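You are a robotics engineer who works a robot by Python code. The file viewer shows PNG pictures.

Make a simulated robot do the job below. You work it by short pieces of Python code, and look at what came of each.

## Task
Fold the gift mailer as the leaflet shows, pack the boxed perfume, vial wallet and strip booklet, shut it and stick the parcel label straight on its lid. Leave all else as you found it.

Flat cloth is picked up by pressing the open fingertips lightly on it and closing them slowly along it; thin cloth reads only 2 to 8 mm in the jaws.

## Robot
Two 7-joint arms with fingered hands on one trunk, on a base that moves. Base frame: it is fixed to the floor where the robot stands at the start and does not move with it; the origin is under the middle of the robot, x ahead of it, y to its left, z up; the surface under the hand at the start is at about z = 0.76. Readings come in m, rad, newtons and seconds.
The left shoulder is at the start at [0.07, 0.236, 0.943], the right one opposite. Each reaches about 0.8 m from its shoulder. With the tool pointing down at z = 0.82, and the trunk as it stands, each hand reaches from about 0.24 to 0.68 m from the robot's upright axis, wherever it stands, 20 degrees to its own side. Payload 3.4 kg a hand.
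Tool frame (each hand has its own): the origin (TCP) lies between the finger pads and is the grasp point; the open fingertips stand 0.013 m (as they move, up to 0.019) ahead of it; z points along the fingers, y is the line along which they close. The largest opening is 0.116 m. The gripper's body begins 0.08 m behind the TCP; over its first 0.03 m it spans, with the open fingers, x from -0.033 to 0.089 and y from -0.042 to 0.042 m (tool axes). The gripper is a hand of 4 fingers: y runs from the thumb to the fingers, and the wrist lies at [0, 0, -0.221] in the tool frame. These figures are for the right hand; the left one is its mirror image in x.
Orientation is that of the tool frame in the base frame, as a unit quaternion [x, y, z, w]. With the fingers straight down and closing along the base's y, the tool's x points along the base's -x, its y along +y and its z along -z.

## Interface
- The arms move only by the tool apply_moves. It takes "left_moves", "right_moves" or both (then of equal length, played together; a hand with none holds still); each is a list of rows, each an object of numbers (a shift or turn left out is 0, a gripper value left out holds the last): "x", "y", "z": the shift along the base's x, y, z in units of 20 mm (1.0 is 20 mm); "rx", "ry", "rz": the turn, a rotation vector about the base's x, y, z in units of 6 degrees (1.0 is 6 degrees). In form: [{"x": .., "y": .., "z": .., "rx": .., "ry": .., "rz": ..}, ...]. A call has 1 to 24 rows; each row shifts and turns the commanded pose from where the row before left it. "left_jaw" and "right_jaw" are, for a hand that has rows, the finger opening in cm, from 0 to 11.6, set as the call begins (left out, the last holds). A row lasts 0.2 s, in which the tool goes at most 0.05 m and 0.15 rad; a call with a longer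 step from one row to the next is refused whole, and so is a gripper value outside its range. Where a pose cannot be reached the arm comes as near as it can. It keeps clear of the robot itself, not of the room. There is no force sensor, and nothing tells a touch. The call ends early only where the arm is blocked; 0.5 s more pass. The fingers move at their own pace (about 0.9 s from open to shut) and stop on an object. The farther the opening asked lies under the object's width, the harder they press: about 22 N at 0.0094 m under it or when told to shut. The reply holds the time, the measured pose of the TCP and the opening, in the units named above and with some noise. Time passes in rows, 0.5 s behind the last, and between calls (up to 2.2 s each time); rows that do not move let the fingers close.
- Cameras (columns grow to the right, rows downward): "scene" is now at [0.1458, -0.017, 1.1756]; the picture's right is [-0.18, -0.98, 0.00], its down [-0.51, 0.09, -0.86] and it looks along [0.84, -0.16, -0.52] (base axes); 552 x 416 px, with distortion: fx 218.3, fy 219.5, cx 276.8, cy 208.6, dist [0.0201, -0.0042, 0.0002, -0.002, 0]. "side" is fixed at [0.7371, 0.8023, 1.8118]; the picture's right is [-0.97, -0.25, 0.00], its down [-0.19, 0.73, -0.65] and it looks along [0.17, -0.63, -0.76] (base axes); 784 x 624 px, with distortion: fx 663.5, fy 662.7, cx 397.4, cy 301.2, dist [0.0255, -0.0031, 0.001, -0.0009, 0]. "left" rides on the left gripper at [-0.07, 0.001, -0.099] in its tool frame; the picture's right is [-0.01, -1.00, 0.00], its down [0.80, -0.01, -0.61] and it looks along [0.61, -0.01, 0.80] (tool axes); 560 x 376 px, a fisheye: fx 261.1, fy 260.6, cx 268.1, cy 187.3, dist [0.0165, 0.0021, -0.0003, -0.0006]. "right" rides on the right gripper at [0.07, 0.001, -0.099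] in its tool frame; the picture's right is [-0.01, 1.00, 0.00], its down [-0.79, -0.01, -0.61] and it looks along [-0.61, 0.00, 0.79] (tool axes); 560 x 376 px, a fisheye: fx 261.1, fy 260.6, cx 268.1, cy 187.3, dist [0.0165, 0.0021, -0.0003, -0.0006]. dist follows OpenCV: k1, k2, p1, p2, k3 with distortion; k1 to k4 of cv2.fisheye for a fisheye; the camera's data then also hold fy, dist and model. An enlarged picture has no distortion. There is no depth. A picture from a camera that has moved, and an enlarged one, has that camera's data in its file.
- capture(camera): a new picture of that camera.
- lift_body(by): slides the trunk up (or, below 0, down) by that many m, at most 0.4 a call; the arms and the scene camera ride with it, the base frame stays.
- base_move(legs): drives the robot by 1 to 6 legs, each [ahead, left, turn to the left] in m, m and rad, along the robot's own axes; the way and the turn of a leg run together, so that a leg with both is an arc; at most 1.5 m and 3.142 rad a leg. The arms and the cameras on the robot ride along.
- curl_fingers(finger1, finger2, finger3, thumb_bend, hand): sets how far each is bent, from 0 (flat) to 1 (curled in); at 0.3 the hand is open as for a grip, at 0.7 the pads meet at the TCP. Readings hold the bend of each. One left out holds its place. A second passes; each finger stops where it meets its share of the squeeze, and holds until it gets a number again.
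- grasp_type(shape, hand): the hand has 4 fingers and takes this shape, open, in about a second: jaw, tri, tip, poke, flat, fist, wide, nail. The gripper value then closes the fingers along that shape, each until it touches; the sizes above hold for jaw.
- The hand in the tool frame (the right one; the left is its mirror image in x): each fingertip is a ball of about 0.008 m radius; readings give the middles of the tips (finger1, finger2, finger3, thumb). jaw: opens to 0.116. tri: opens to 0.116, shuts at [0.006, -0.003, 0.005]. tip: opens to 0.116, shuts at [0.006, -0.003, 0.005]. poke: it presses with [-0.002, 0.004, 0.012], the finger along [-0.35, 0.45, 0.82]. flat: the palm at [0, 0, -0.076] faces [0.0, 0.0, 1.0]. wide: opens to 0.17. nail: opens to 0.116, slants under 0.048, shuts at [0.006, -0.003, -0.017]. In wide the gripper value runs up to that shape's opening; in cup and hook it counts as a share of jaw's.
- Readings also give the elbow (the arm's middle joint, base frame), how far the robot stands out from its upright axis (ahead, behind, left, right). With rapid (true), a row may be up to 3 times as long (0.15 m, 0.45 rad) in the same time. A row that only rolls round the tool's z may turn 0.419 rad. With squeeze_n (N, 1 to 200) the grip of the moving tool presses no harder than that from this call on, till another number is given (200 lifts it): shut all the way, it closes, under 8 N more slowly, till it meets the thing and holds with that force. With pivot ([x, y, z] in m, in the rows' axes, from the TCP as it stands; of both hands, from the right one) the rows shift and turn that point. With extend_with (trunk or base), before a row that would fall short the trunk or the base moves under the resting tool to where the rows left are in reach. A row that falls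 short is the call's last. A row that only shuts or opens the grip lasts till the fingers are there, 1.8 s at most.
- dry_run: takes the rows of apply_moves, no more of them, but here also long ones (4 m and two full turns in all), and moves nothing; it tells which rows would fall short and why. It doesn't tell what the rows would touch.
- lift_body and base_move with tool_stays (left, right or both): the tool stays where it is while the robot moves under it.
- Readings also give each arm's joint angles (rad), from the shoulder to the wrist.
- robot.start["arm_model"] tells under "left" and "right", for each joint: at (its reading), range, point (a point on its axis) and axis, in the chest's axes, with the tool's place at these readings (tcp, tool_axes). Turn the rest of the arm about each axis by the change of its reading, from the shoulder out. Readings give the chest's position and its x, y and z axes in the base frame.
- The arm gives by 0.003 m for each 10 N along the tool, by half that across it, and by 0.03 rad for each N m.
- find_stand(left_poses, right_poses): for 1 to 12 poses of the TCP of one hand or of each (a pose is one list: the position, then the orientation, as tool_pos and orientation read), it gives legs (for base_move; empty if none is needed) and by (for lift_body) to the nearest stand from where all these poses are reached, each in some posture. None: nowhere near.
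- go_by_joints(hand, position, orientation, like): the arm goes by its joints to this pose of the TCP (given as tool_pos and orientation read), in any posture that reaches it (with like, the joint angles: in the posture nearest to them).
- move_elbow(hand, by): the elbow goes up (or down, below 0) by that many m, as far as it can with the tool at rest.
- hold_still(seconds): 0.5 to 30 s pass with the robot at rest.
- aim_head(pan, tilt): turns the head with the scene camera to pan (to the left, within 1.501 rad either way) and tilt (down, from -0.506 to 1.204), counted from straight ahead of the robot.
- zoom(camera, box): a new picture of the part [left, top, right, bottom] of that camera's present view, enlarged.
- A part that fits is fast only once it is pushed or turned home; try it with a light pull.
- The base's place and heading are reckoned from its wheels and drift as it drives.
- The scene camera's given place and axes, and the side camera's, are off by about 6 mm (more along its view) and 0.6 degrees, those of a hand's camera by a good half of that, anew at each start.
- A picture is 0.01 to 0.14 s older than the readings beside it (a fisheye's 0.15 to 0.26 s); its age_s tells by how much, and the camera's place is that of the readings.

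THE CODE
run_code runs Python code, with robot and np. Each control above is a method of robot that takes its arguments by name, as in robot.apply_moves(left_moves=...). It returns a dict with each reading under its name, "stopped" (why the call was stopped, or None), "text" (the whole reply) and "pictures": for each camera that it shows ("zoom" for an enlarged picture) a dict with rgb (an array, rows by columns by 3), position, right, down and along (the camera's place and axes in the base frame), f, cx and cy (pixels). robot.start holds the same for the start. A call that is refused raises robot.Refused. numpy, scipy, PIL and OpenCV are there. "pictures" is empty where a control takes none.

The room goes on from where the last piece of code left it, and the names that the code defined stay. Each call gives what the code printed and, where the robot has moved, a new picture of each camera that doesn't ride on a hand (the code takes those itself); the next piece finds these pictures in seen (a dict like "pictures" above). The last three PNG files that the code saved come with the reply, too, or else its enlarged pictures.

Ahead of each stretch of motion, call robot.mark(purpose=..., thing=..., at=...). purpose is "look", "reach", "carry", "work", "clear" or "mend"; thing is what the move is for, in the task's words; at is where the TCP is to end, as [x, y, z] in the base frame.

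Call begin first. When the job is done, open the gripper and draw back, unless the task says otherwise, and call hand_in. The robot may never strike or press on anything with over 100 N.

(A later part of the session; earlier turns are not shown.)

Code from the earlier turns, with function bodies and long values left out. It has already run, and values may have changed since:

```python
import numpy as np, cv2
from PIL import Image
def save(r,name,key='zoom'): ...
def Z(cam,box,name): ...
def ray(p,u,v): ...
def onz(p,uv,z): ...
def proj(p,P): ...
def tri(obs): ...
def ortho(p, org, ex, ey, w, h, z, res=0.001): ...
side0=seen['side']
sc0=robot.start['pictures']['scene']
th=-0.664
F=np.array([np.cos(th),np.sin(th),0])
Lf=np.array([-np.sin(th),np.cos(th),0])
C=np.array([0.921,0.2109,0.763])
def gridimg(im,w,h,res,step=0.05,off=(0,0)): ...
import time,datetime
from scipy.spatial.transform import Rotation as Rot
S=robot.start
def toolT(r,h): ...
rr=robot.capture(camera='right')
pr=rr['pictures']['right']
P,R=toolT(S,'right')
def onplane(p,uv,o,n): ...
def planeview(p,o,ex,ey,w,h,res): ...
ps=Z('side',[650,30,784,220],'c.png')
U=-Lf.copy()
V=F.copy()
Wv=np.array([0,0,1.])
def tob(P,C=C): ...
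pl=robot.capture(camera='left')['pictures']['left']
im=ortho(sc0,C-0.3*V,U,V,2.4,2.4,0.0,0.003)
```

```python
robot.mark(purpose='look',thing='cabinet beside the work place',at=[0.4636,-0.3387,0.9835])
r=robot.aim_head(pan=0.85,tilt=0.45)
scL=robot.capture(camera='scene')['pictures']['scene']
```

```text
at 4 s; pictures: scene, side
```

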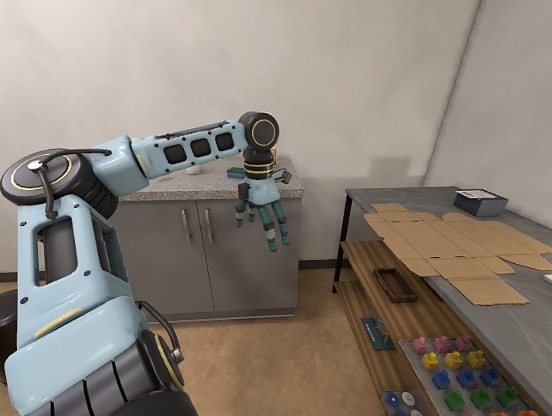

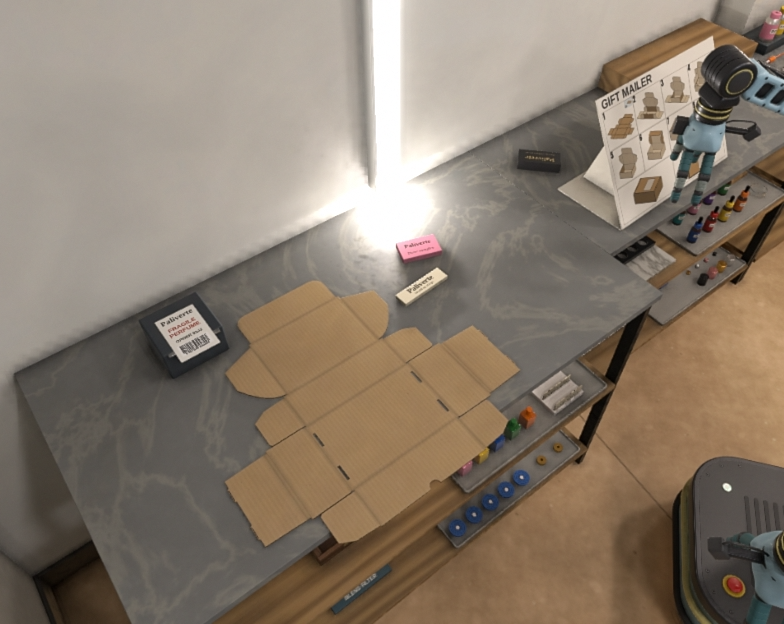

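```python
pz=Z('scene',[160,120,330,250],'a.png')
print(tob(onz(scL,[(294,317),(200,321),(160,322)],0.0)))
for u0 in (-0.24,-0.27,-0.30):
    print(u0,tob(onplane(scL,[(306,188),(306,196),(150,192),(296,308),(186,210),(190,243)],C+U*u0,U)))
print(tob(onz(scL,[(290,159),(236,176),(194,174),(274,166)],0.80)))
```

```text
[[-0.3114 -0.3933  0.    ]
 [-0.3192 -0.9617  0.    ]
 [-0.3283 -1.1979  0.    ]]
-0.24 [[-0.24   -0.3812  0.8649]
 [-0.24   -0.3791  0.8292]
 [-0.24   -1.0077  0.8612]
 [-0.24   -0.3967  0.1633]
 [-0.24   -0.8834  0.7781]
 [-0.24   -0.895   0.6132]]
-0.27 [[-0.27   -0.3752  0.8536]
 [-0.27   -0.3731  0.8165]
 [-0.27   -1.024   0.8497]
 [-0.27   -0.3913  0.127 ]
 [-0.27   -0.8953  0.7637]
 [-0.27   -0.9073  0.5929]]
-0.3 [[-0.3    -0.3692  0.8422]
 [-0.3    -0.367   0.8039]
 [-0.3    -1.0403  0.8382]
 [-0.3    -0.3859  0.0908]
 [-0.3    -0.9071  0.7492]
 [-0.3    -0.9196  0.5726]]
[[-1.0291 -0.3593  0.8   ]
 [-0.6295 -0.7178  0.8   ]
 [-0.6818 -0.9701  0.8   ]
 [-0.8368 -0.4883  0.8   ]]
at 4 s; pictures: a.png
```

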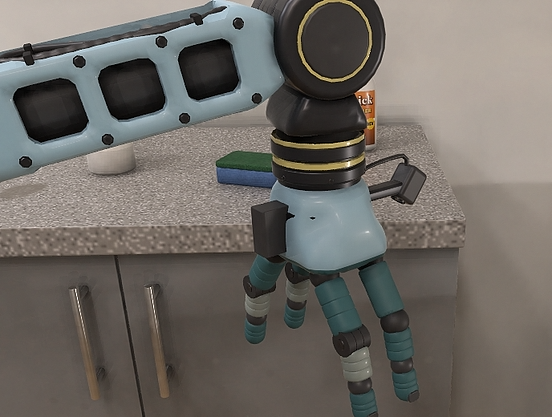

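```python
AM=S['arm_model']
def rotv(v): return Rot.from_rotvec(v).as_matrix()
def rod(a,t):
    K=np.array([[0,-a[2],a[1]],[a[2],0,-a[0]],[-a[1],a[0],0]]); return np.eye(3)+np.sin(t)*K+(1-np.cos(t))*K@K
_M={}
for h in ('left','right'):
    m=AM[h]; ax=np.array(m['axis'],float); ax/=np.linalg.norm(ax,axis=1,keepdims=True)
    _M[h]=(np.array(m['at']),np.array(m['point']),ax,np.array(m['tcp']),np.array(m['tool_axes']).T,np.array(m['range']))
def fk(h,q):
    at,pt,ax,tcp,TA,rg=_M[h]; R=np.eye(3); t=np.zeros(3); pts=[]; axs=[]
    for i in range(7):
        pts.append(R@pt[i]+t); axs.append(R@ax[i])
        Ri=rod(ax[i],q[i]-at[i]); t=R@(pt[i]-Ri@pt[i])+t; R=R@Ri
    return R@tcp+t,R@TA,np.array(pts),np.array(axs)
def ik(h,p,Rt,q0,it=60,w0=0.0):
    rg=_M[h][5]; q=np.array(q0,float)
    for k in range(it):
        P,R,pts,axs=fk(h,q)
        e=np.r_[p-P,0.2*Rot.from_matrix(Rt@R.T).as_rotvec()]
        if np.linalg.norm(e)<2e-4: break
        J=np.vstack([np.cross(axs,P-pts).T,0.2*axs.T])
        free=np.ones(7)
        for _ in range(3):
            Jf=J*free; dq=Jf.T@np.linalg.solve(Jf@Jf.T+1e-4*np.eye(6),e)
            bad=((q+dq<rg[:,0])&(dq<0)&(q<rg[:,0]+1e-3))|((q+dq>rg[:,1])&(dq>0)&(q>rg[:,1]-1e-3))
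            if not bad.any(): break
            free[bad]=0
        dq*=min(1,0.4/max(1e-9,np.abs(dq).max())); q=np.clip(q+dq,rg[:,0],rg[:,1])
    return q,np.linalg.norm(e)
rng=np.random.default_rng(0)
def allik(h,p,Rt,n=25):
    rg=_M[h][5]; out=[]
    for k in range(n):
        q,e=ik(h,p,Rt,rng.uniform(rg[:,0],rg[:,1]))
        if e<1e-3: out.append((min((q-rg[:,0]).min(),(rg[:,1]-q).min()),q))
    out.sort(key=lambda a:-a[0]); return out
def nrm(v): v=np.array(v,float); return v/np.linalg.norm(v)
def RZY(z,y):
    z=nrm(z); y=np.array(y,float); y=nrm(y-z*(y@z)); return np.stack([np.cross(y,z),y,z],1)
def RZX(z,x):
    z=nrm(z); x=np.array(x,float); x=nrm(x-z*(x@z)); return np.stack([x,np.cross(z,x),z],1)
d2r=np.pi/180
def Ru(a): return rod(np.array([1.,0,0]),a*d2r)
def Rv(a): return rod(np.array([0,1.,0]),a*d2r)
def Rw(a): return rod(np.array([0,0,1.]),a*d2r)
B2C=np.array([[0,1,0],[-1,0,0],[0,0,1.]])  # box axes -> chest axes for a square stand
def test(h,p,Rb,stand,name=''):
    pc=B2C@(np.array(p)-np.array(stand)); o=allik(h,pc,B2C@Rb)
    if not o: print(name,h,'NONE'); return
    s=''
    for m,q in o[:1]:
        el=B2C.T@fk(h,q)[2][3]+stand; s+=' m%.2f q%s elbow%s'%(m,np.round(q,2),np.round(el,2))
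    print(name,h,len(o),s)
for stand in ([0.08,-0.50,0.18+0.12],[0.08,-0.47,0.18+0.2]):
    print(stand); stand=np.array(stand)
    Rin=RZY([0,0,-1],[0,1,0])   # right: camera inward
    for nm,Rb in (('camin',Rin),('camout',Rin@Rw(180))):
        test('right',[0.05,-0.13,0.02],Ru(70)@Rv(-20)@Rb,stand,'pinch flat '+nm)
        test('right',[0.05,-0.05,0.05],Ru(-30)@Rv(20)@Rb,stand,'pinch 120 '+nm)
        test('left',[-0.06,0.0,0.01],Rv(-20)@Rb,stand,'hold '+nm)
        test('left',[-0.11,0.12,0.01],Rv(-55)@Rb,stand,'under back '+nm)
```

```text
[0.08, -0.5, 0.3]
pinch flat camin right 5  m0.20 q[ 0.12 -0.08 -1.33  1.75 -1.19 -1.8   1.22] elbow[ 0.27 -0.39  0.03]
pinch 120 camin right 6  m0.40 q[ 1.65  0.15 -1.97  1.06  2.47 -1.38  0.8 ] elbow[ 0.33 -0.16  0.31]
hold camin left 10  m0.49 q[ 1.76  0.74 -2.08  1.62  1.99 -0.95  0.67] elbow[-0.32 -0.21  0.33]
under back camin left NONE
pinch flat camout right 3  m0.03 q[ 0.33 -0.05 -1.48  1.75  2.17  1.98  1.32] elbow[ 0.28 -0.34  0.04]
pinch 120 camout right 5  m0.57 q[ 1.59  0.16 -1.87  1.06 -0.78  1.41  0.84] elbow[ 0.33 -0.16  0.3 ]
hold camout left 13  m0.85 q[ 1.43  0.81 -1.64  1.62 -1.41  1.16  0.74] elbow[-0.33 -0.23  0.27]
under back camout left NONE
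[0.08, -0.47, 0.38]
pinch flat camin right 6  m0.32 q[-0.07 -0.08 -1.28  1.54 -1.34 -1.65  1.44] elbow[ 0.27 -0.41  0.11]
pinch 120 camin right 8  m0.59 q[ 1.47  0.19 -1.93  1.14 -0.85  1.25 -2.32] elbow[ 0.34 -0.13  0.34]
hold camin left 10  m0.81 q[ 0.97  0.81 -1.29  1.65  1.41 -1.19  0.75] elbow[-0.33 -0.23  0.27]
under back camin left NONE
pinch flat camout right 10  m0.28 q[-0.18 -0.12 -1.18  1.54  1.69  1.54  1.42] elbow[ 0.26 -0.44  0.11]
pinch 120 camout right 3  m0.46 q[ 1.1   0.21 -1.32  1.14 -1.43  1.55  0.96] elbow[ 0.35 -0.15  0.26]
hold camout left 10  m0.81 q[ 0.96  0.81 -1.28  1.65 -1.74  1.2   0.75] elbow[-0.33 -0.23  0.27]
under back camout left NONE
at 4 s; pictures: none, as the robot has not moved
```

```python
def arcleg(r,xy,head):
    x,y,t=r['robot x, y, heading']; d=np.array(xy[:2])-[x,y]; dth=head-t
    a=t+dth/2; k=1.0 if abs(dth)<1e-6 else (dth/2)/np.sin(dth/2)
    return [float(k*(np.cos(a)*d[0]+np.sin(a)*d[1])),float(k*(-np.sin(a)*d[0]+np.cos(a)*d[1])),float(dth)]
tgt=C+0.08*U-0.48*V
leg=arcleg(r,tgt,th); print(tgt,leg)
robot.mark(purpose='reach',thing='gift mailer',at=[float(a) for a in (tgt+0.4636*V+0.3387*U)[:2]]+[1.13])
r=robot.lift_body(by=0.15)
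r=robot.base_move(legs=[leg]); print(r['stopped'])
r=robot.aim_head(pan=0.12,tilt=0.92); print(r['text'])
```

```text
[0.4937 0.4437 0.763 ] [0.32556428305870677, 0.5900978461231416, -0.664]
None
clock: 11.6
left_tool_pos: [1.047, 0.5264, 1.0638]
left_orientation: [0.331, 0.944, 0.0, -0.001]
left_width: 0.1158
left_shape: jaw
left_bend: [0.3, 0.3, 0.3, 0.3]
left_fingertips: [[-0.0193, 0.0665, 0.0058], [0.0194, 0.0655, 0.0046], [0.0194, -0.0663, 0.0045], [-0.0195, -0.0658, 0.0056]]
left_joint angles: [0.133, 2.018, 0.175, 1.803, 2.084, -1.751, 1.861]
left_elbow: [0.8536, 0.7567, 1.2174]
right_tool_pos: [0.6402, -0.122, 1.1348]
right_orientation: [0.332, 0.943, -0.001, -0.001]
right_width: 0.1158
right_shape: jaw
right_bend: [0.3, 0.3, 0.3, 0.3]
right_fingertips: [[0.0192, 0.0664, 0.0047], [-0.0185, 0.0661, 0.0058], [-0.0187, -0.0658, 0.0052], [0.019, -0.066, 0.0046]]
right_joint angles: [2.335, 0.929, -1.826, 1.375, 1.953, -2.014, -1.096]
right_elbow: [0.3791, -0.0414, 1.2188]
trunk travel left (down, up): [-0.6, 0.34]
robot x, y, heading: [0.4882, 0.4303, -0.676]
stands out: [0.512, 0.263, 0.552, 0.505]
chest position: [0.4933, 0.431, 1.0945]
chest axes: [[0.7803, -0.6254, -0.0021], [0.6254, 0.7803, -0.0003], [0.0018, -0.0011, 1.0]]
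head pan, tilt: [0.122, 0.92]
at 12 s; pictures: scene, side
```

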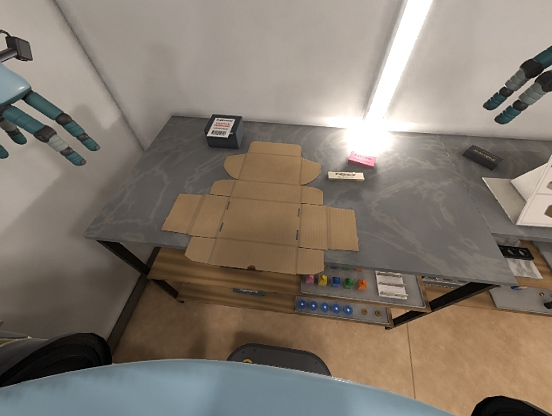

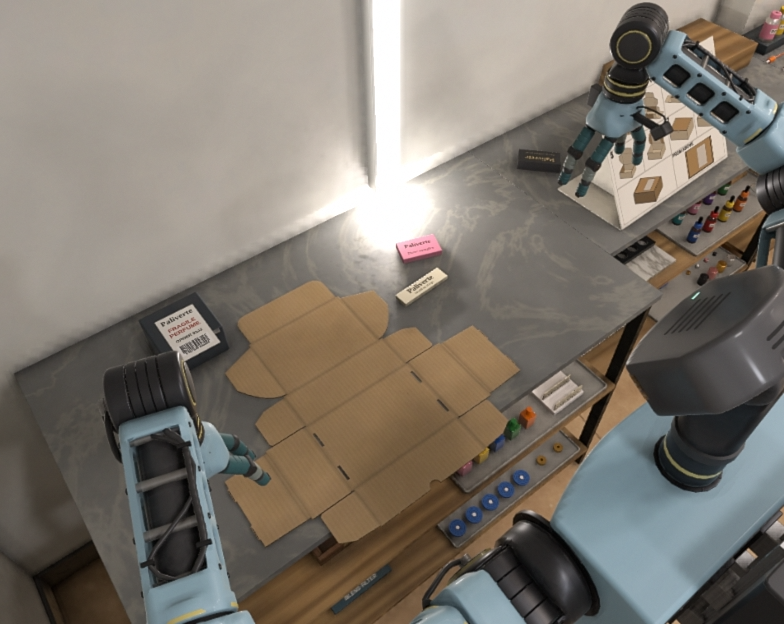

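```python
last=r
def tips(r,h):
    P,R=toolT(r,h); return P+np.array(r[h+'_fingertips'])@R.T
def overlay(p,pts,name,rad=0.008,col=(255,0,0)):
    im=p['rgb'].copy(); pts=np.array(pts).reshape(-1,3); uv=proj(p,pts)
    for q,(a,b) in zip(pts,uv):
        dd=(q-p['position'])@p['along']; rp=p['f']*rad/dd
        cv2.circle(im,(int(a*16),int(b*16)),max(16,int(rp*16)),col,1,cv2.LINE_AA,4)
    Image.fromarray(im).save(name)
pC=Z('scene',[150,130,370,285],'a.png')
im=ortho(pC,C+F*0.11,-Lf,F,0.64,0.60,0.763,0.0006)
Image.fromarray(gridimg(im,0.64,0.6,0.0006,off=(0,0.11))).save('a.png')
pR=Z('side',[545,110,675,214],'b.png'); overlay(pR,tips(last,'right'),'b.png')
pL=Z('side',[180,400,310,504],'c.png'); overlay(pL,tips(last,'left'),'c.png')
```

```text
at 12 s; pictures: a.png, b.png, c.png
```

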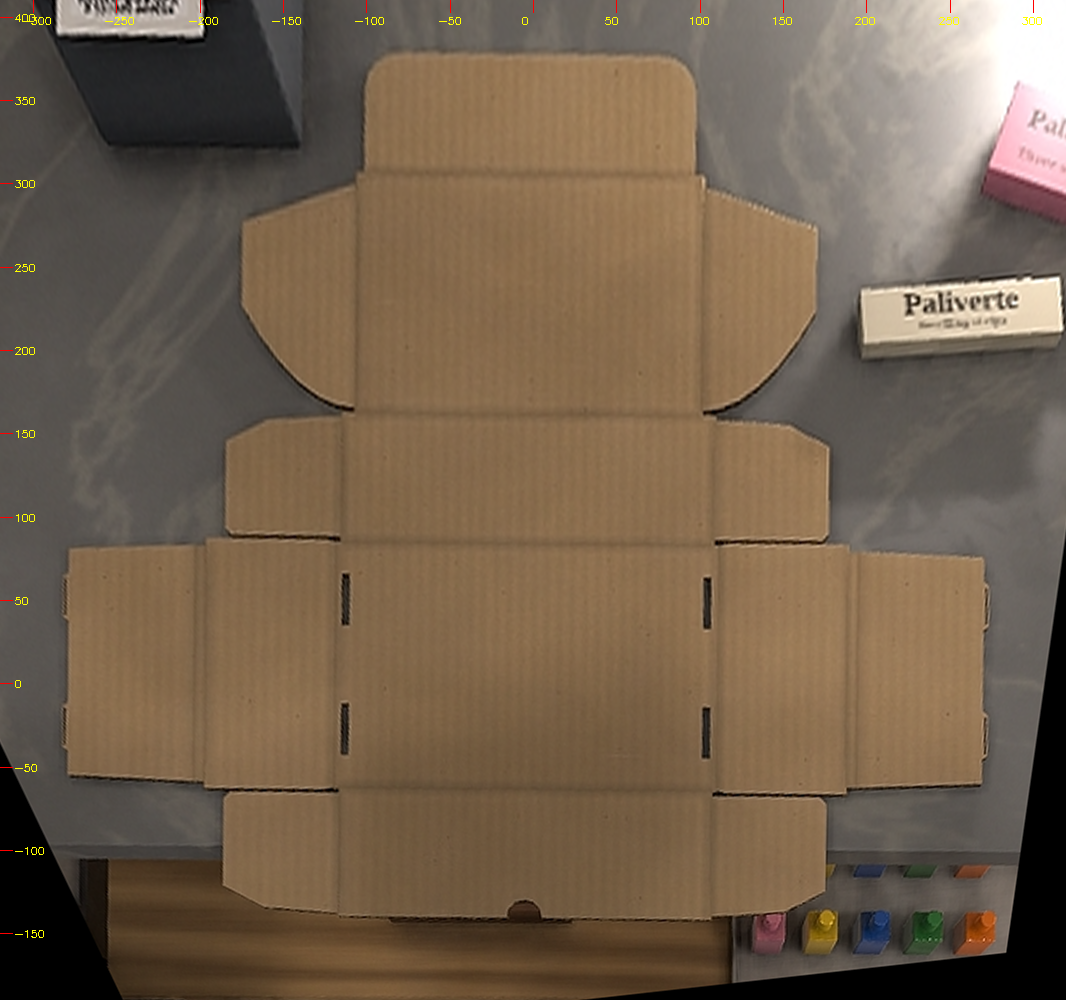

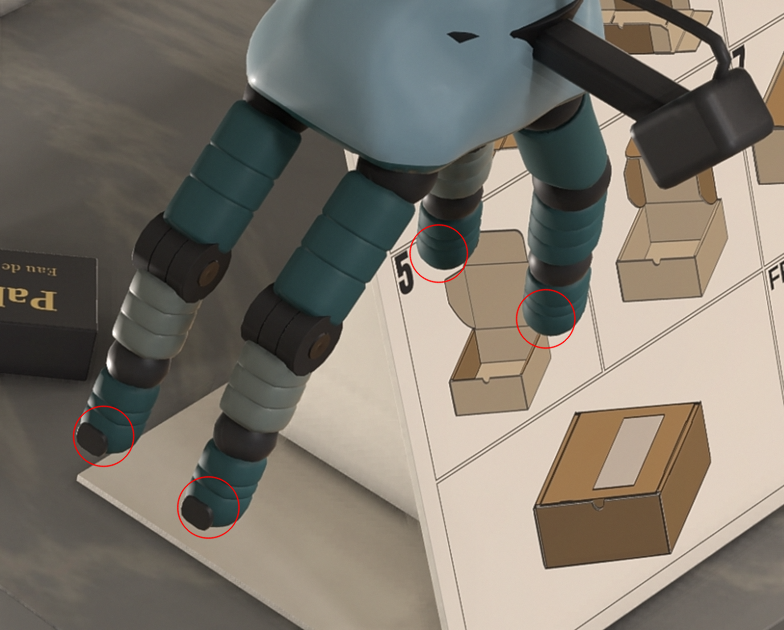

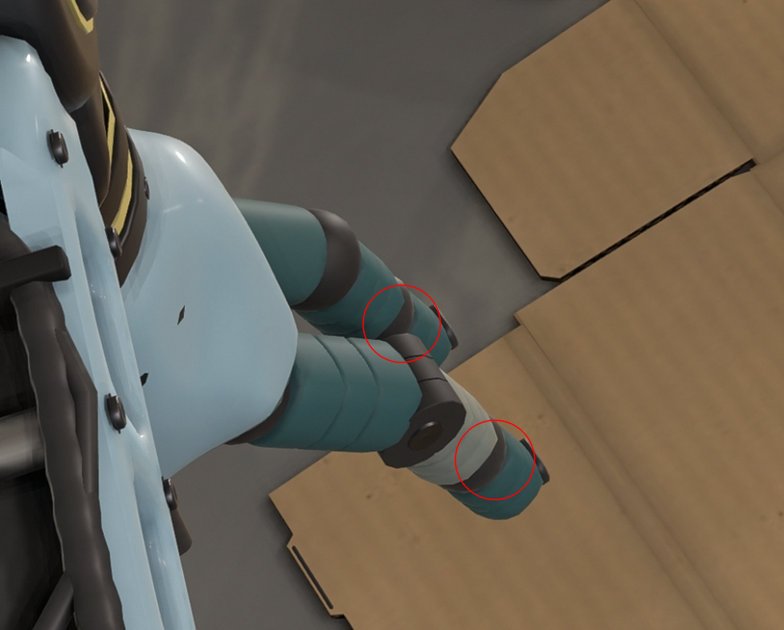

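```python
cR=robot.capture(camera='right')['pictures']['right']; cL=robot.capture(camera='left')['pictures']['left']
Image.fromarray(np.vstack([cR['rgb'],cL['rgb']])).save('a.png')
pR2=Z('scene',[460,50,552,120],'b.png'); overlay(pR2,tips(last,'right'),'b.png')
pL2=Z('scene',[0,100,105,179],'c.png'); overlay(pL2,tips(last,'left'),'c.png')
print(proj(pR2,tips(last,'right')),proj(pL2,tips(last,'left')),proj(pR,tips(last,'right')),proj(pL,tips(last,'left')))
for p in (pR2,pL2,pC,seen['scene']): print({a:(b if a!='rgb' else b.shape) for a,b in p.items()})
```

```text
[[326.2967 398.8692]
 [242.3719 318.7262]
 [846.5295 349.8913]
 [982.8065 437.7774]] [[ 89.4411 223.0339]
 [-15.8992 297.9213]
 [386.5551 332.8327]
 [469.9331 253.1422]] [[207.8907 507.0429]
 [103.1818 435.8498]
 [438.3075 253.1492]
 [545.2625 318.4043]] [[-205.1207  693.0101]
 [-120.4604  845.9678]
 [ 494.5394  459.4845]
 [ 401.2559  323.4314]]
{'position': array([0.599 , 0.3587, 1.2926]), 'right': array([-0.5256, -0.8507,  0.    ]), 'down': array([-0.6775,  0.4185, -0.6049]), 'along': array([ 0.5146, -0.3179, -0.7963]), 'f': 1323.7, 'cx': -1095.8, 'cy': 942.9, 'age_s': 0.022, 'rgb': (417, 552, 3)}
{'position': array([0.599 , 0.3587, 1.2926]), 'right': array([-0.5256, -0.8507,  0.    ]), 'down': array([-0.6775,  0.4185, -0.6049]), 'along': array([ 0.5146, -0.3179, -0.7963]), 'f': 1175.6, 'cx': 1454.3, 'cy': 572.2, 'age_s': 0.022, 'rgb': (417, 552, 3)}
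{'position': array([0.599 , 0.3587, 1.2926]), 'right': array([-0.5256, -0.8507,  0.    ]), 'down': array([-0.6775,  0.4185, -0.6049]), 'along': array([ 0.5146, -0.3179, -0.7963]), 'f': 551.1, 'cx': 317.0, 'cy': 211.3, 'age_s': 0.022, 'rgb': (417, 552, 3)}
{'position': array([0.599 , 0.3587, 1.2926]), 'right': array([-0.5256, -0.8507,  0.    ]), 'down': array([-0.6775,  0.4185, -0.6049]), 'along': array([ 0.5146, -0.3179, -0.7963]), 'f': 218.3, 'cx': 276.8, 'cy': 208.6, 'fy': 219.5, 'dist': array([ 0.0201, -0.0042,  0.0002, -0.002 ,  0.    ]), 'model': 'radial', 'age_s': 0.022, 'rgb': (416, 552, 3)}
at 12 s; pictures: a.png, b.png, c.png
```

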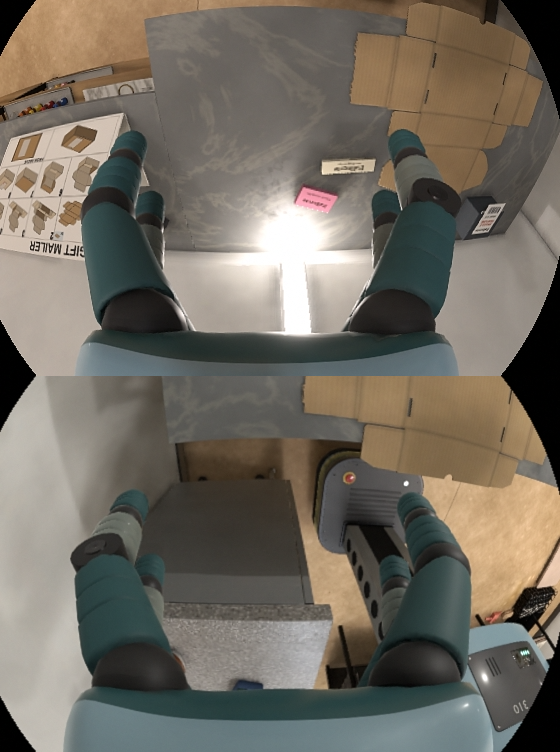

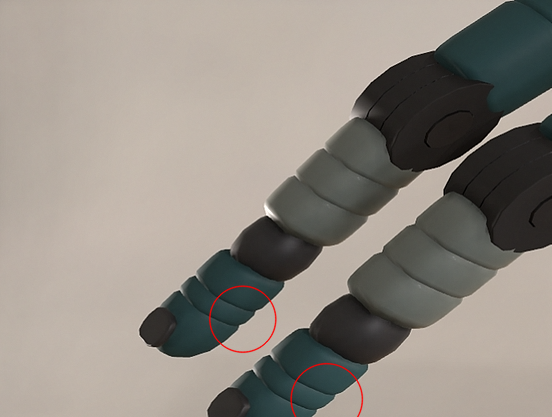

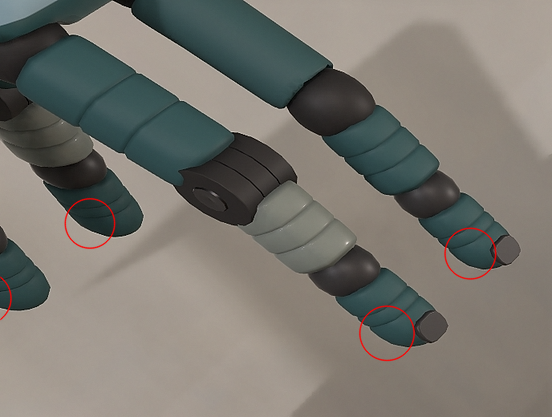

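```python
from scipy.optimize import least_squares
pS1=Z('side',[200,260,540,560],'a.png')
zR=Z('right',[340,0,550,150],'b.png'); zL=Z('left',[290,0,540,130],'c.png')
feat0={'sl1':(-110.5,40.5),'sl2':(-110.5,-38.5),'sr1':(110.5,40.5),'sr2':(110.5,-38.5),'notch':(0,-146),
'iLf':(-279,-68),'iLb':(-279,69),'iRf':(279,-67),'iRb':(279,71),'eLf':(-184,-135),'eRf':(184,-135),'eLb':(-184,136),'eRb':(184,137),
'wL':(-175,268),'wR':(175,269),'tL':(-95,366),'tR':(95,366),'lL':(-106,298),'lR':(106,298),'nL':(-184,-78),'nR':(184,-78),'mL':(-184,78),'mR':(184,78)}
def orth_patch(p,cen,hw,res=0.0005):
    return ortho(p,cen,U,V,2*hw,2*hw,0.763,res)
def g(im):
    im=im.astype(np.float32); a=(im[...,0]-im[...,2])/(im.sum(-1)+30); return cv2.GaussianBlur(a,(0,0),1.5)
obsF={}
for nm,p in (('scene',pC),('right',zR),('left',zL)):
    for k,(a,b) in feat0.items():
        cen=C+U*a/1000+V*b/1000
        T=g(orth_patch(pS1,cen,0.018)); I0=orth_patch(p,cen,0.042); I=g(I0)
        m=cv2.matchTemplate(I,T,cv2.TM_CCOEFF_NORMED); _,mx,_,loc=cv2.minMaxLoc(m)
        du=(loc[0]-(m.shape[1]-1)/2)*0.0005; dv=-(loc[1]-(m.shape[0]-1)/2)*0.0005
        if mx>0.85:
            obsF[(nm,k)]=proj(p,cen+U*du+V*dv)[0]; print(nm,k,round(mx,2),round(du*1000,1),round(dv*1000,1))
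for k,(a,b) in feat0.items(): obsF[('side',k)]=proj(pS1,C+U*a/1000+V*b/1000)[0]
```

```text
scene sr1 0.95 -5.5 7.5
scene sr2 0.96 -6.0 9.0
scene notch 0.9 -5.5 11.5
scene iLf 0.99 0.5 13.0
scene iLb 0.87 1.0 11.5
scene iRf 0.99 -9.5 7.0
scene iRb 1.0 -8.5 5.0
scene eLb 0.99 0.0 10.0
scene eRb 1.0 -6.0 5.5
scene wL 0.99 1.0 9.0
scene wR 1.0 -4.0 4.0
scene tL 0.99 1.0 6.5
scene tR 1.0 -2.5 4.0
scene lL 0.99 1.0 7.5
scene lR 0.99 -2.5 4.0
scene nL 0.98 -1.5 12.5
scene nR 0.98 -7.5 8.0
scene mL 0.99 0.0 10.5
scene mR 0.98 -5.5 6.0
right iLf 0.99 4.5 13.0
right iLb 0.87 6.5 10.0
right iRf 1.0 -1.5 5.5
right iRb 0.99 0.0 3.5
right eLb 0.99 5.5 8.5
right nL 0.97 3.5 12.0
right nR 0.98 0.0 6.5
right mL 0.98 6.0 9.0
right mR 0.97 3.5 4.5
left sl1 0.94 4.5 13.5
left sl2 0.88 4.0 14.5
left iLf 1.0 5.5 15.0
left iLb 0.87 6.5 13.0
left iRf 1.0 4.5 12.5
left iRb 1.0 -19.5 12.5
left eLb 1.0 5.5 12.0
left eRb 1.0 -4.0 8.0
left nL 0.99 4.0 14.5
left nR 0.98 3.0 12.5
left mL 0.99 5.5 13.0
left mR 0.95 5.0 11.5
at 12 s; pictures: a.png, b.png, c.png
```

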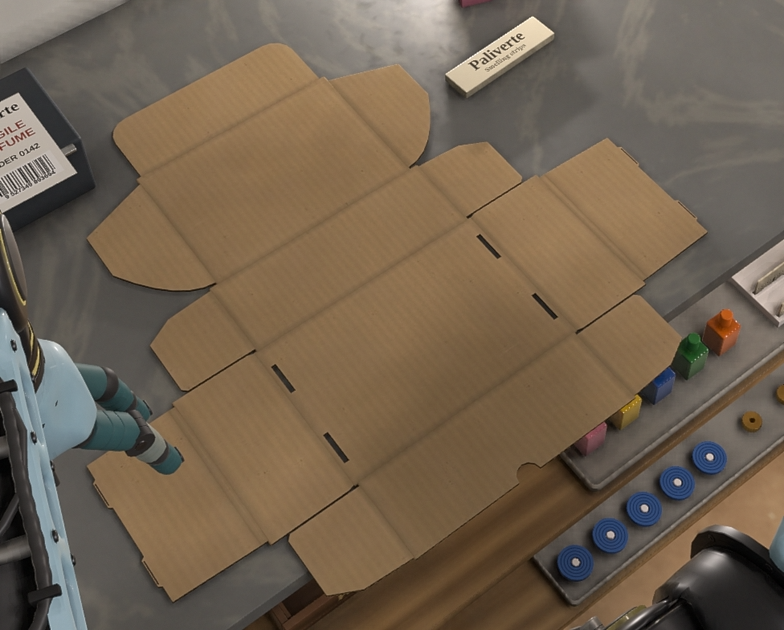

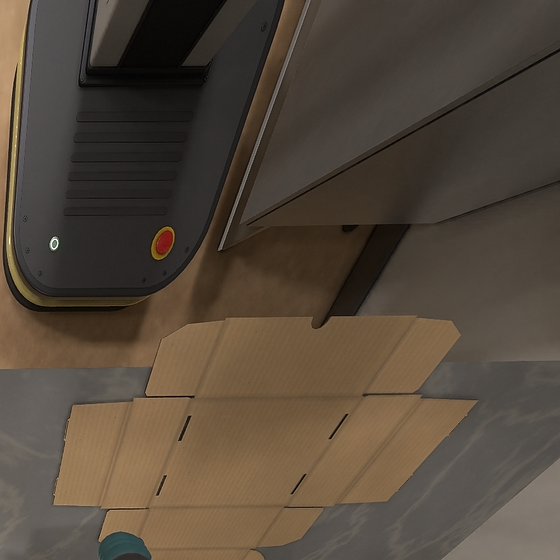

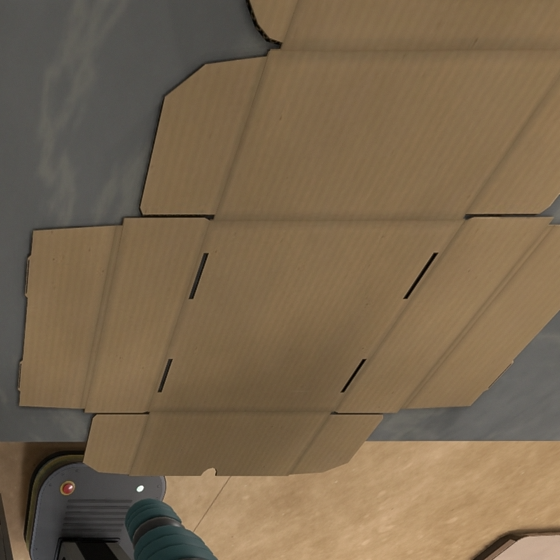

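```python
for k in [('left','iRb'),('left','eRb'),('left','iRf'),('left','iLb'),('right','iLb'),('scene','iLb')]: obsF.pop(k,None)
CAL={k:np.zeros(7) for k in ('side','scene','left','right')}
def cal(p,nm,x=None):
    x=CAL[nm] if x is None else x
    A=np.stack([p['right'],p['down'],p['along']],1).astype(float)
    u_,s_,vt=np.linalg.svd(A); A=u_@vt
    q=dict(p)
    if nm in('left','right') and 'mountR' in p: M=p['mountR']
    else: M=A
    dR=M@rotv(x[:3])@M.T
    A2=dR@A; q['right'],q['down'],q['along']=A2[:,0],A2[:,1],A2[:,2]
    q['position']=np.array(p['position'])+M@x[3:6]
    q['f']=p['f']*(1+x[6]); q['fy']=p.get('fy',p['f'])*(1+x[6])
    return q
print(zR['along'],cR['along'],zL['along'],cL['along'])
for z_,c_ in ((zR,cR),(zL,cL)): z_['mountR']=np.stack([c_['right'],c_['down'],c_['along']],1)
tR_,tL_=tips(last,'right'),tips(last,'left')
known=[('scene',pR2,tR_[1],(190,322)),('scene',pR2,tR_[0],(258,402)),('scene',pL2,tL_[2],(411,318)),('scene',pL2,tL_[3],(488,241)),('scene',pL2,tL_[0],(115,210)),('scene',pL2,tL_[1],(20,284)),
('side',pR,tR_[0],(213,497)),('side',pR,tR_[1],(108,425)),('side',pR,tR_[2],(443,242)),('side',pR,tR_[3],(550,308)),('side',pL,tL_[2],(505,481)),('side',pL,tL_[3],(417,338))]
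cams={'side':pS1,'scene':pC,'right':zR,'left':zL}; names=list(cams); fk_=list(feat0)
sig={'side':[.012]*3+[.012]*3+[.003],'scene':[.008]*3+[.005,.005,.008,.003],'left':[.005]*3+[.003]*3+[.003],'right':[.005]*3+[.003]*3+[.003]}
def unpack(x): return {n:x[7*i:7*i+7] for i,n in enumerate(names)},x[28],x[29:].reshape(-1,2)
def res(x):
    cs,z,fp=unpack(x); out=[]
    for n in names: out+=list(cs[n]/sig[n])
    cc={n:cal(cams[n],n,cs[n]) for n in names}
    for n in names:
        ks=[k for k in fk_ if (n,k) in obsF]
        uv=np.array([obsF[(n,k)] for k in ks]); Pw=onz(cc[n],uv,z)
        out+=list(((Pw[:,:2]-fp[[fk_.index(k) for k in ks]])/0.0006).ravel())
    for n,p,Pk,uv in known:
        q=cal(p,n,cs[n]); d=(Pk-q['position'])@q['along']
        out+=list((proj(q,Pk)[0]-uv)*d/q['f']/0.0015)
    out.append((z-0.762)/0.006)
    return np.array(out)
x0=np.r_[np.zeros(28),0.762,np.array([(C+U*a/1000+V*b/1000)[:2] for a,b in feat0.values()]).ravel()]
sol=least_squares(res,x0,loss='soft_l1',x_scale=0.003); cs,zt,fp=unpack(sol.x)
cov=np.linalg.inv(sol.jac.T@sol.jac)
print(zt,np.sqrt(cov[28,28]),np.sqrt((res(sol.x)**2).mean())); print(cs); print(res(sol.x)[-25:].round(1))
A=np.array(list(feat0.values()))/1000; M,_=cv2.estimateAffinePartial2D(A.astype(np.float32)*1000,fp.astype(np.float32)*1000); print(M,np.hypot(M[0,0],M[1,0]),np.arctan2(M[1,0],M[0,0])+np.pi/2)
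```

```text
[ 0.4698 -0.3836 -0.7951] [ 0.4698 -0.3836 -0.7951] [-0.4771  0.3748 -0.7949] [-0.4771  0.3748 -0.7949]
0.7592393603153125 0.0020495475464283293 0.4773772967088705
{'side': array([-0.0021,  0.0035,  0.0062, -0.0052, -0.0022,  0.0048,  0.0002]), 'scene': array([-0.0044,  0.0002, -0.0034,  0.0035,  0.0035, -0.0113,  0.0002]), 'right': array([ 0.0003,  0.0007, -0.0061, -0.0014, -0.0003, -0.0047, -0.0002]), 'left': array([-0.0046, -0.0062, -0.0012, -0.0039,  0.006 ,  0.0028,  0.0011])}
[-0.5  0.2  0.8 -0.  -0.6  0.4 -0.1  0.4  0.4  0.5 -0.7  0.1  0.2  0.1  0.1  0.3 -0.1 -0.2  0.1 -0.4  0.3 -1.  -0.7 -0.1 -0.5]
[[ -0.6218   0.7823 924.0781]
 [ -0.7823  -0.6218 208.6279]] 0.9993430591623218 -0.6715716940141596
at 12 s; pictures: none, as the robot has not moved
```

```python
for n in names: CAL[n]=cs[n].copy()
th=-0.6716
V=np.array([np.cos(th),np.sin(th),0]); U=np.array([np.sin(th),-np.cos(th),0]); 
ZT=0.756                       # table top
O=np.array([0.9241,0.2086,ZT]) # work frame: mm, u right, v away, w up from the table
WB=np.stack([U,V,Wv],1)
def w2b(p): return O+(np.array(p,float)/1000)@WB.T
def b2w(P): return ((np.array(P,float)-O)@WB)*1000
TH=3.0
def mir(poly): return [(-a,b) for a,b in poly][::-1]
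PAN={}  # name:(parent, hinge point, axis (valley fold positive), polygon)
PAN['base']=(None,None,None,[(-117,-75.5),(117,-75.5),(117,75.5),(-117,75.5)])
PAN['front']=('base',(0,-75.5),(-1,0),[(-113.5,-75.5),(-113.5,-152.5),(-11,-152.5),(-8,-145),(0,-141.5),(8,-145),(11,-152.5),(113.5,-152.5),(113.5,-75.5)])
PAN['back']=('base',(0,75.5),(1,0),[(-113.5,75.5),(113.5,75.5),(113.5,154),(-113.5,154)])
PAN['lid']=('back',(0,154),(1,0),[(-106,154),(106,154),(106,300),(-106,300)])
PAN['tuck']=('lid',(0,300),(1,0),[(-101,300),(101,300),(101,352),(95,366),(81,372),(-81,372),(-95,366),(-101,352)])
for s,sn in ((1,'R'),(-1,'L')):
    m=(lambda p:p) if s>0 else mir
    ax=(0,-s)
    PAN['fe'+sn]=('front',(s*113.5,0),ax,m([(113.5,-77.5),(113.5,-151),(160,-148),(184,-135),(184,-81),(180,-77.5)]))
    PAN['be'+sn]=('back',(s*113.5,0),ax,m([(113.5,78),(180,78),(184,82),(184,137),(160,149),(113.5,152)]))
    PAN['out'+sn]=('base',(s*117,0),ax,m([(117,-75.5),(196,-75.5),(196,76),(117,76)]))
    PAN['sp'+sn]=('out'+sn,(s*196,0),ax,m([(196,-72.5),(202,-72.5),(202,72.5),(196,72.5)]))
    PAN['in'+sn]=('sp'+sn,(s*202,0),ax,m([(202,-72.5),(279,-69),(279,-53),(282.5,-51),(282.5,-27),(279,-25),(279,26),(282.5,28),(282.5,53),(279,55),(279,69.5),(202,72.5)]))
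    PAN['w'+sn]=('lid',(s*106,0),ax,m([(106,157),(120,160),(140,173),(160,196),(175,219),(175,269),(106,293)]))
ST={k:0.0 for k in PAN if k!='base'}; ST.update(u=0.,v=0.,w=0.,yaw=0.,pitch=0.,roll=0.)
def frames(st):
    Rb=Rw(st['yaw'])@Ru(st['pitch'])@Rv(st['roll'])
    T={'base':(Rb,np.array([st['u'],st['v'],st['w']+TH/2]))}
    for k,(par,hp,ax,poly) in PAN.items():
        if par is None: continue
        Rp,tp=T[par]; Rk=rod(np.array([ax[0],ax[1],0.]),st[k]*d2r); h=np.array([hp[0],hp[1],0.])
        T[k]=(Rp@Rk,Rp@(h-Rk@h)+tp)
    return T
def pp(st,k,a,b,n=0.0,T=None):
    R,t=(T or frames(st))[k]; return R@np.array([a,b,n])+t
def drawbox(p,st,im=None,n=TH/2,col=(0,255,255)):
    im=p['rgb'].copy() if im is None else im; T=frames(st)
    for k in PAN:
        Q=np.array([pp(st,k,a,b,n,T) for a,b in PAN[k][3]])
        Q=np.concatenate([np.linspace(Q[i],Q[(i+1)%len(Q)],6)[:-1] for i in range(len(Q))])
        uv=proj(p,w2b(Q)); cv2.polylines(im,[np.clip(uv*16,-1e6,1e6).astype(np.int32)],True,col,1,cv2.LINE_AA,4)
    return im
MOUNT={}
def shot(cam,box=None):
    if box is None: p=robot.capture(camera=cam)['pictures'][cam]
    else: p=robot.zoom(camera=cam,box=[int(round(b)) for b in box])['pictures']['zoom']
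    return cal(p,cam)
def boxfor(cam,pts,margin=15):
    p=shot(cam); uv=proj(p,w2b(np.array(pts,float).reshape(-1,3))); H,W=p['rgb'].shape[:2]
    lo=uv.min(0)-margin; hi=uv.max(0)+margin
    return [max(0,lo[0]),max(0,lo[1]),min(W,hi[0]),min(H,hi[1])]
def look(cam,pts,name,st=None,margin=15,up=1):
    p=shot(cam,boxfor(cam,pts,margin))
    if up!=1:
        p=dict(p); p['rgb']=cv2.resize(p['rgb'],None,fx=up,fy=up,interpolation=cv2.INTER_CUBIC); p['f']*=up; p['fy']*=up; p['cx']=(p['cx']+.5)*up-.5; p['cy']=(p['cy']+.5)*up-.5
    im=p['rgb'] if st is None else drawbox(p,st)
    if name: Image.fromarray(im).save(name)
    return p
allp=[(-285,-80,0),(285,-80,0),(0,-160,0),(-180,372,0),(180,372,0)]
look('scene',allp,'a.png',ST,5,up=1.6); look('side',allp,'b.png',ST,5)
p=look('scene',[(120,-152,0),(230,-60,0)],'c.png',None,12,up=1.6)
```

```text
at 12 s; pictures: a.png, b.png, c.png
```

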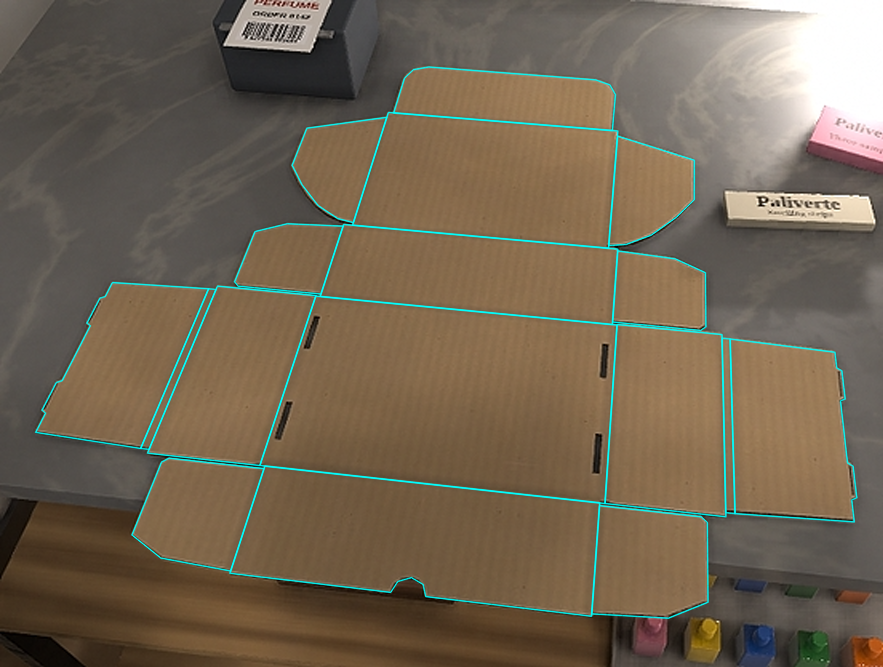

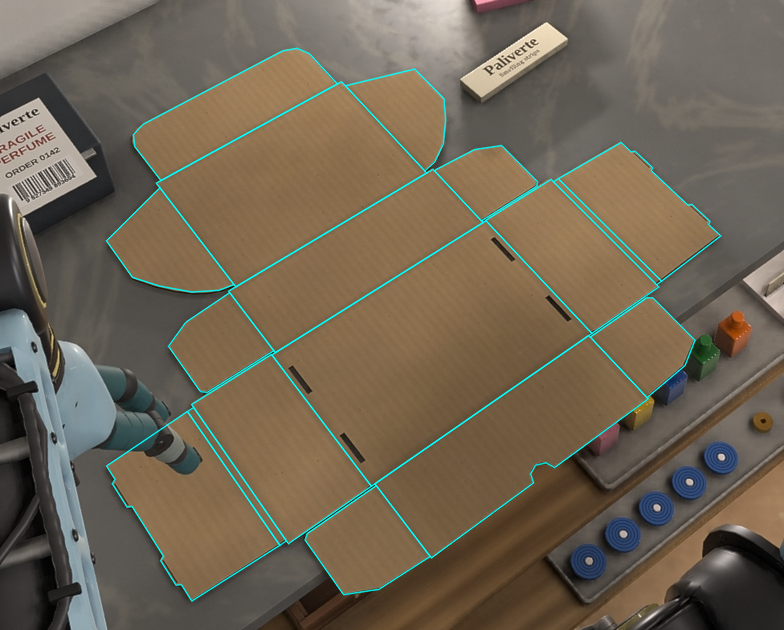

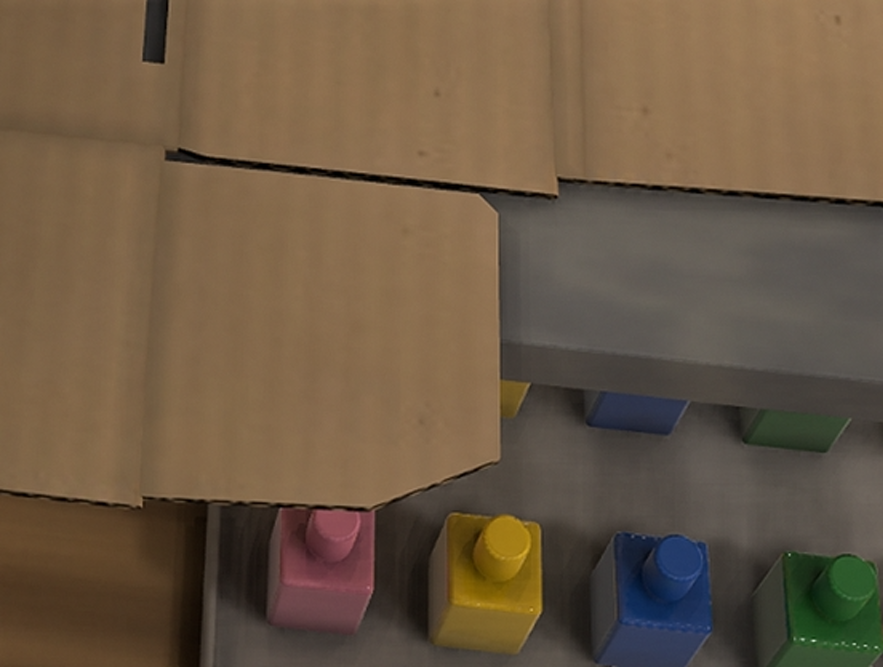

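```python
from scipy.spatial.transform import Slerp
print('table edge',b2w(onz(p,[(500,340),(880,381)],ZT)))
HN={'L':'left','R':'right'}
def meas(h,r=None):
    P,R=toolT(r or last,HN[h]); return b2w(P),WB.T@R
def mtips(h,r=None): return b2w(tips(r or last,HN[h]))
CMD={h:meas(h) for h in 'LR'}
def ang(Ra,Rb): return Rot.from_matrix(Rb@Ra.T).as_rotvec()
def interp(way,t):
    n=len(way)-1; x=min(max(t,0),1)*n; i=min(int(x),n-1); f=x-i
    (p0,R0),(p1,R1)=way[i],way[i+1]
    return p0+(p1-p0)*f, rotv(ang(R0,R1)*f)@R0
def dense(way,k=12,smooth=0.0):
    out=[]
    for i in range(len(way)-1):
        for j in range(k): out.append(interp(way[i:i+2],j/k))
    out.append(way[-1]); return out
def spline(way,k=10,it=2):
    # corner cutting, ends kept
    w=[(np.array(p,float),R) for p,R in way]
    for _ in range(it):
        if len(w)<3: break
        n=[w[0]]
        for i in range(len(w)-1):
            if i>0: n.append(interp(w[i:i+2],0.25))
            if i<len(w)-2: n.append(interp(w[i:i+2],0.75))
        n.append(w[-1]); w=n
    return w
def sample(way,step=35.,rstep=0.13,n=None):
    w=[(np.array(p,float),R) for p,R in way]
    c=[0.]
    for (p0,R0),(p1,R1) in zip(w[:-1],w[1:]):
        c.append(c[-1]+max(np.linalg.norm(p1-p0)/step,np.linalg.norm(ang(R0,R1))/rstep,1e-6))
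    c=np.array(c); N=max(1,int(np.ceil(c[-1]-1e-6)))
    if n: N=max(N,n)
    return [interp(w,np.interp(c[-1]*j/N,c,np.linspace(0,1,len(w)))) for j in range(1,N+1)]
def rows(p0,poses):
    out=[]; P,R=p0
    for p,Rn in poses:
        d=WB@(p-P)/20.; a=WB@ang(R,Rn)/(6*d2r)
        out.append(dict(x=float(d[0]),y=float(d[1]),z=float(d[2]),rx=float(a[0]),ry=float(a[1]),rz=float(a[2]))); P,R=p,Rn
    return out
def plan(L=None,R=None,step=35.,rstep=0.13,sm=True,n=None):
    ways={h:([CMD[h]]+list(w)) for h,w in (('L',L),('R',R)) if w is not None}
    if sm: ways={h:spline(w) for h,w in ways.items()}
    N=max([len(sample(w,step,rstep)) for w in ways.values()]+[n or 1])
    return {h:sample(w,step,rstep,N) for h,w in ways.items()}
def rep(r=None,hs='LR'):
    r=r or last
    for h in hs:
        p,R=meas(h,r); print(h,'pos',p.round(1),'err',(p-CMD[h][0]).round(1),'rot',(ang(CMD[h][1],R)/d2r).round(1),'w',r[HN[h]+'_width'],'q',np.round(r[HN[h]+'_joint angles'],2),'el',b2w(r[HN[h]+'_elbow']).round(0))
    if r['stopped']: print('STOPPED',r['stopped'])
def run(pl,jL=None,jR=None,quiet=False,**kw):
    global last
    N=len(next(iter(pl.values()))); k=int(np.ceil(N/24)); m=int(np.ceil(N/k))
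    for i in range(0,N,m):
        a=dict(kw)
        for h,ps in pl.items():
            a[HN[h]+'_moves']=rows(CMD[h],ps[i:i+m])
            j=jL if h=='L' else jR
            if j is not None and i==0: a[HN[h]+'_jaw']=float(j)
        last=robot.apply_moves(**a)
        for h,ps in pl.items(): CMD[h]=ps[i:i+m][-1]
        if last['stopped']:
            rep(); print(last['text'][:600])
            for h in pl: CMD[h]=meas(h)
            raise RuntimeError('stopped')
    if not quiet: rep(hs=''.join(pl))
    return last
def dry(pl):
    N=len(next(iter(pl.values()))); idx=np.unique(np.linspace(0,N-1,min(N,24)).round().astype(int))
    a={HN[h]+'_moves':rows(CMD[h],[ps[i] for i in idx]) for h,ps in pl.items()}
    r=robot.dry_run(**a); print('dry',N,r['text'][:700]); return r
def mark(purpose,thing,p): robot.mark(purpose=purpose,thing=thing,at=[round(float(a),4) for a in w2b(p)])
# ---- hand model (mm, tool frame)
def finger(ty):
    f=(ty-8)/58.; kn=np.array([30+23*f,-35-8*f*f]); tp=np.array([ty,5+24*f*(1-f)]) if 0<=f<=1 else np.array([ty,5-20*max(0,f-1)*2])
    return [np.array([26,-81.]),kn,kn+(tp-kn)*0.56,tp]
def spheres(h,op):
    s=1 if h=='R' else -1; out=[]; lab=[]
    ops=op if hasattr(op,'__len__') else (op,op)     # openings of the +y and the -y side
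    for x in (19,-19):
        for sy,o in zip((1,-1),ops):
            f=finger(o/2+8)
            for (a,b,r0,r1,n) in ((f[0],f[1],10.5,10.5,4),(f[1],f[3],9.5,8,6)):
                for t in np.linspace(0,1,n): q=a+(b-a)*t; out.append([x,sy*q[0],q[1],r0+(r1-r0)*t]); lab.append('tip' if (n==6 and t>0.7) else 'fing')
    for x in (-19,0,19):
        for y in (-28,-9,9,28):
            for z in (-91,-105): out.append([x,y,z,14]); lab.append('palm')
    for z in (-125,-150,-175): out.append([0,0,z,37]); lab.append('wrist')
    out.append([0,0,-221,55]); lab.append('wrist')
    for y in (-8,8):
        for z in (-108,-124): out.append([-38*s,y,z,13]); lab.append('box')
    out+=[[78*s,0,-108,19],[55*s,0,-118,10]]; lab+=['cam','cam']
    return np.array(out,float),np.array(lab)
def wsph(h,pose,op):
    S_,lab=spheres(h,op); return pose[0]+S_[:,:3]@pose[1].T,S_[:,3],lab
def polydist(Q,poly):
    P=np.array(poly,float); A=P; Bq=np.roll(P,-1,0); d=Bq-A
    q=Q[:,None,:2]-A[None]; t=np.clip((q*d).sum(-1)/(d*d).sum(-1),0,1); e=np.linalg.norm(q-t[...,None]*d,axis=-1).min(1)
    y=Q[:,1:2]; cond=((A[:,1]>y)!=(Bq[:,1]>y))&(Q[:,:1]<A[:,0]+(y-A[:,1])*d[:,0]/np.where(d[:,1]==0,1e-9,d[:,1]))
    e[cond.sum(1)%2==1]=0
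    return np.hypot(e,np.maximum(np.abs(Q[:,2])-TH/2,0))
VE=-110.
def clear(h,pose,op,st,thr=6,skip=()):
    c,r,lab=wsph(h,pose,op); T=frames(st); out={}
    for k in PAN:
        if k in skip: continue
        R,t=T[k]; d=polydist((c-t)@R,PAN[k][3])-r; i=d.argmin()
        if d[i]<thr: out[k]=(round(float(d[i]),1),str(lab[i]))
    d=np.hypot(np.maximum(c[:,2],0),np.maximum(VE-c[:,1],0))-r; i=d.argmin()
    if d[i]<thr: out['table']=(round(float(d[i]),1),str(lab[i]))
    return out
def hh(pL,oL,pR,oR):
    a,ra,la=wsph('L',pL,oL); b,rb,lb=wsph('R',pR,oR); d=np.linalg.norm(a[:,None]-b[None],axis=-1)-ra[:,None]-rb[None]
    i,j=np.unravel_index(d.argmin(),d.shape); return round(float(d[i,j]),1),str(la[i]),str(lb[j])
def hand_on(p,h,pose,op,im=None,col=(255,80,80)):
    im=p['rgb'].copy() if im is None else im; c,r,lab=wsph(h,pose,op); Q=w2b(c); uv=proj(p,Q)
    for q,(a,b),rr in zip(Q,uv,r):
        dd=(q-p['position'])@p['along']
        if dd>0.02 and abs(a)<5000 and abs(b)<5000: cv2.circle(im,(int(a*16),int(b*16)),int(p['f']*rr/1000/dd*16),col,1,cv2.LINE_AA,4)
    return im
# front wall pinch pose
def fpose(phi,r=57,u=35,lean=10,st=ST):
    s=dict(st); s['front']=phi; Rf,t=frames(s)['front']
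    Rt=Rf@Rw(lean)@RZY([0,1,0],[0,0,1]); tip=Rf@np.array([u,-75.5-r,0])+t
    return tip-Rt[:,2]*5,Rt
RL0=RZY([0,0,-1],[-1,0,0]); RLh=Rv(-25)@RL0
def tipat(tip,R,tl): return np.array(tip,float)-R@np.array(tl,float),R
holdL=tipat([-70,25,3+8],RLh,[0,8,5]); print(holdL[0], meas('L')[1].round(2))
for ph in (10,50,90,120):
    s=dict(ST); s['front']=ph; print(ph,fpose(ph)[0].round(1),clear('R',fpose(ph),3,s),hh(holdL,0,fpose(ph),3),clear('L',holdL,0,s))
print('open',clear('R',fpose(10),45,ST,thr=15))
pre=(fpose(10)[0]+[10,-55,0],fpose(10)[1])
pl=plan(L=[(holdL[0]+[-40,-20,120],RLh),(holdL[0]+[0,0,12],RLh)],R=[(np.array([200,-190,130.]),interp([CMD['R'],pre],0.7)[1]),pre],step=42,rstep=0.14)
dry(pl)
pl2={'R':pl['R'][::2]+[pl['R'][-1]]+[fpose(a) for a in (10,30,50,70,90,110,125)]}; dry(pl2)
```

```text
table edge [[ 184.5463 -107.8786    0.    ]
 [ 260.7123 -107.3988    0.    ]]
[-64.8626  25.      18.9125] [[-0. -1.  0.]
 [-1.  0. -0.]
 [ 0. -0. -1.]]
10 [  35.9 -136.5   12.3] {'front': (-0.0, 'tip')} (139.6, 'tip', 'tip') {'base': (-0.0, 'tip'), 'table': (3.0, 'tip')}
50 [  35.9 -115.3   48.9] {'front': (-0.0, 'tip')} (113.8, 'fing', 'tip') {'base': (-0.0, 'tip'), 'table': (3.0, 'tip')}
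90 [ 35.9 -75.5  63.4] {'front': (0.0, 'tip')} (77.1, 'fing', 'fing') {'base': (-0.0, 'tip'), 'table': (3.0, 'tip')}
120 [ 35.9 -44.5  55.1] {'front': (-0.0, 'tip')} (37.6, 'palm', 'cam') {'base': (-0.0, 'tip'), 'table': (3.0, 'tip')}
open {'front': (10.6, 'fing'), 'table': (10.2, 'tip')}
dry 14 right hand would fall short: row 6, 7, 8, 9, 10, 11, 12, 13, 14 (row 6: joint 4 at its end (1 is at the shoulder); short by 0.037 m and 0.122 rad; another posture of the arm reaches the last pose; with extend_with the robot looks for a place from which the rows are in reach)
left fingertips at the last pose, as now bent (base frame): [[1.034, 0.277, 0.756], [1.004, 0.301, 0.756], [0.929, 0.207, 0.812], [0.959, 0.183, 0.812]]
right fingertips at the last pose, as now bent (base frame): [[0.768, 0.3, 0.833], [0.75, 0.266, 0.832], [0.732, 0.28, 0.702], [0.75, 0.314, 0.703]]
dry 15 right hand would fall short: row 4, 5, 6, 7, 8, 9, 10, 11, 12 (row 4: joint 4 at its end (1 is at the shoulder); short by 0.077 m and 0.262 rad; another posture of the arm reaches the last pose; with extend_with the robot looks for a place from which the rows are in reach)
right fingertips at the last pose, as now bent (base frame): [[0.924, 0.189, 0.769], [0.898, 0.162, 0.764], [0.813, 0.229, 0.839], [0.839, 0.256, 0.845]]
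at 12 s; pictures: scene, side
```

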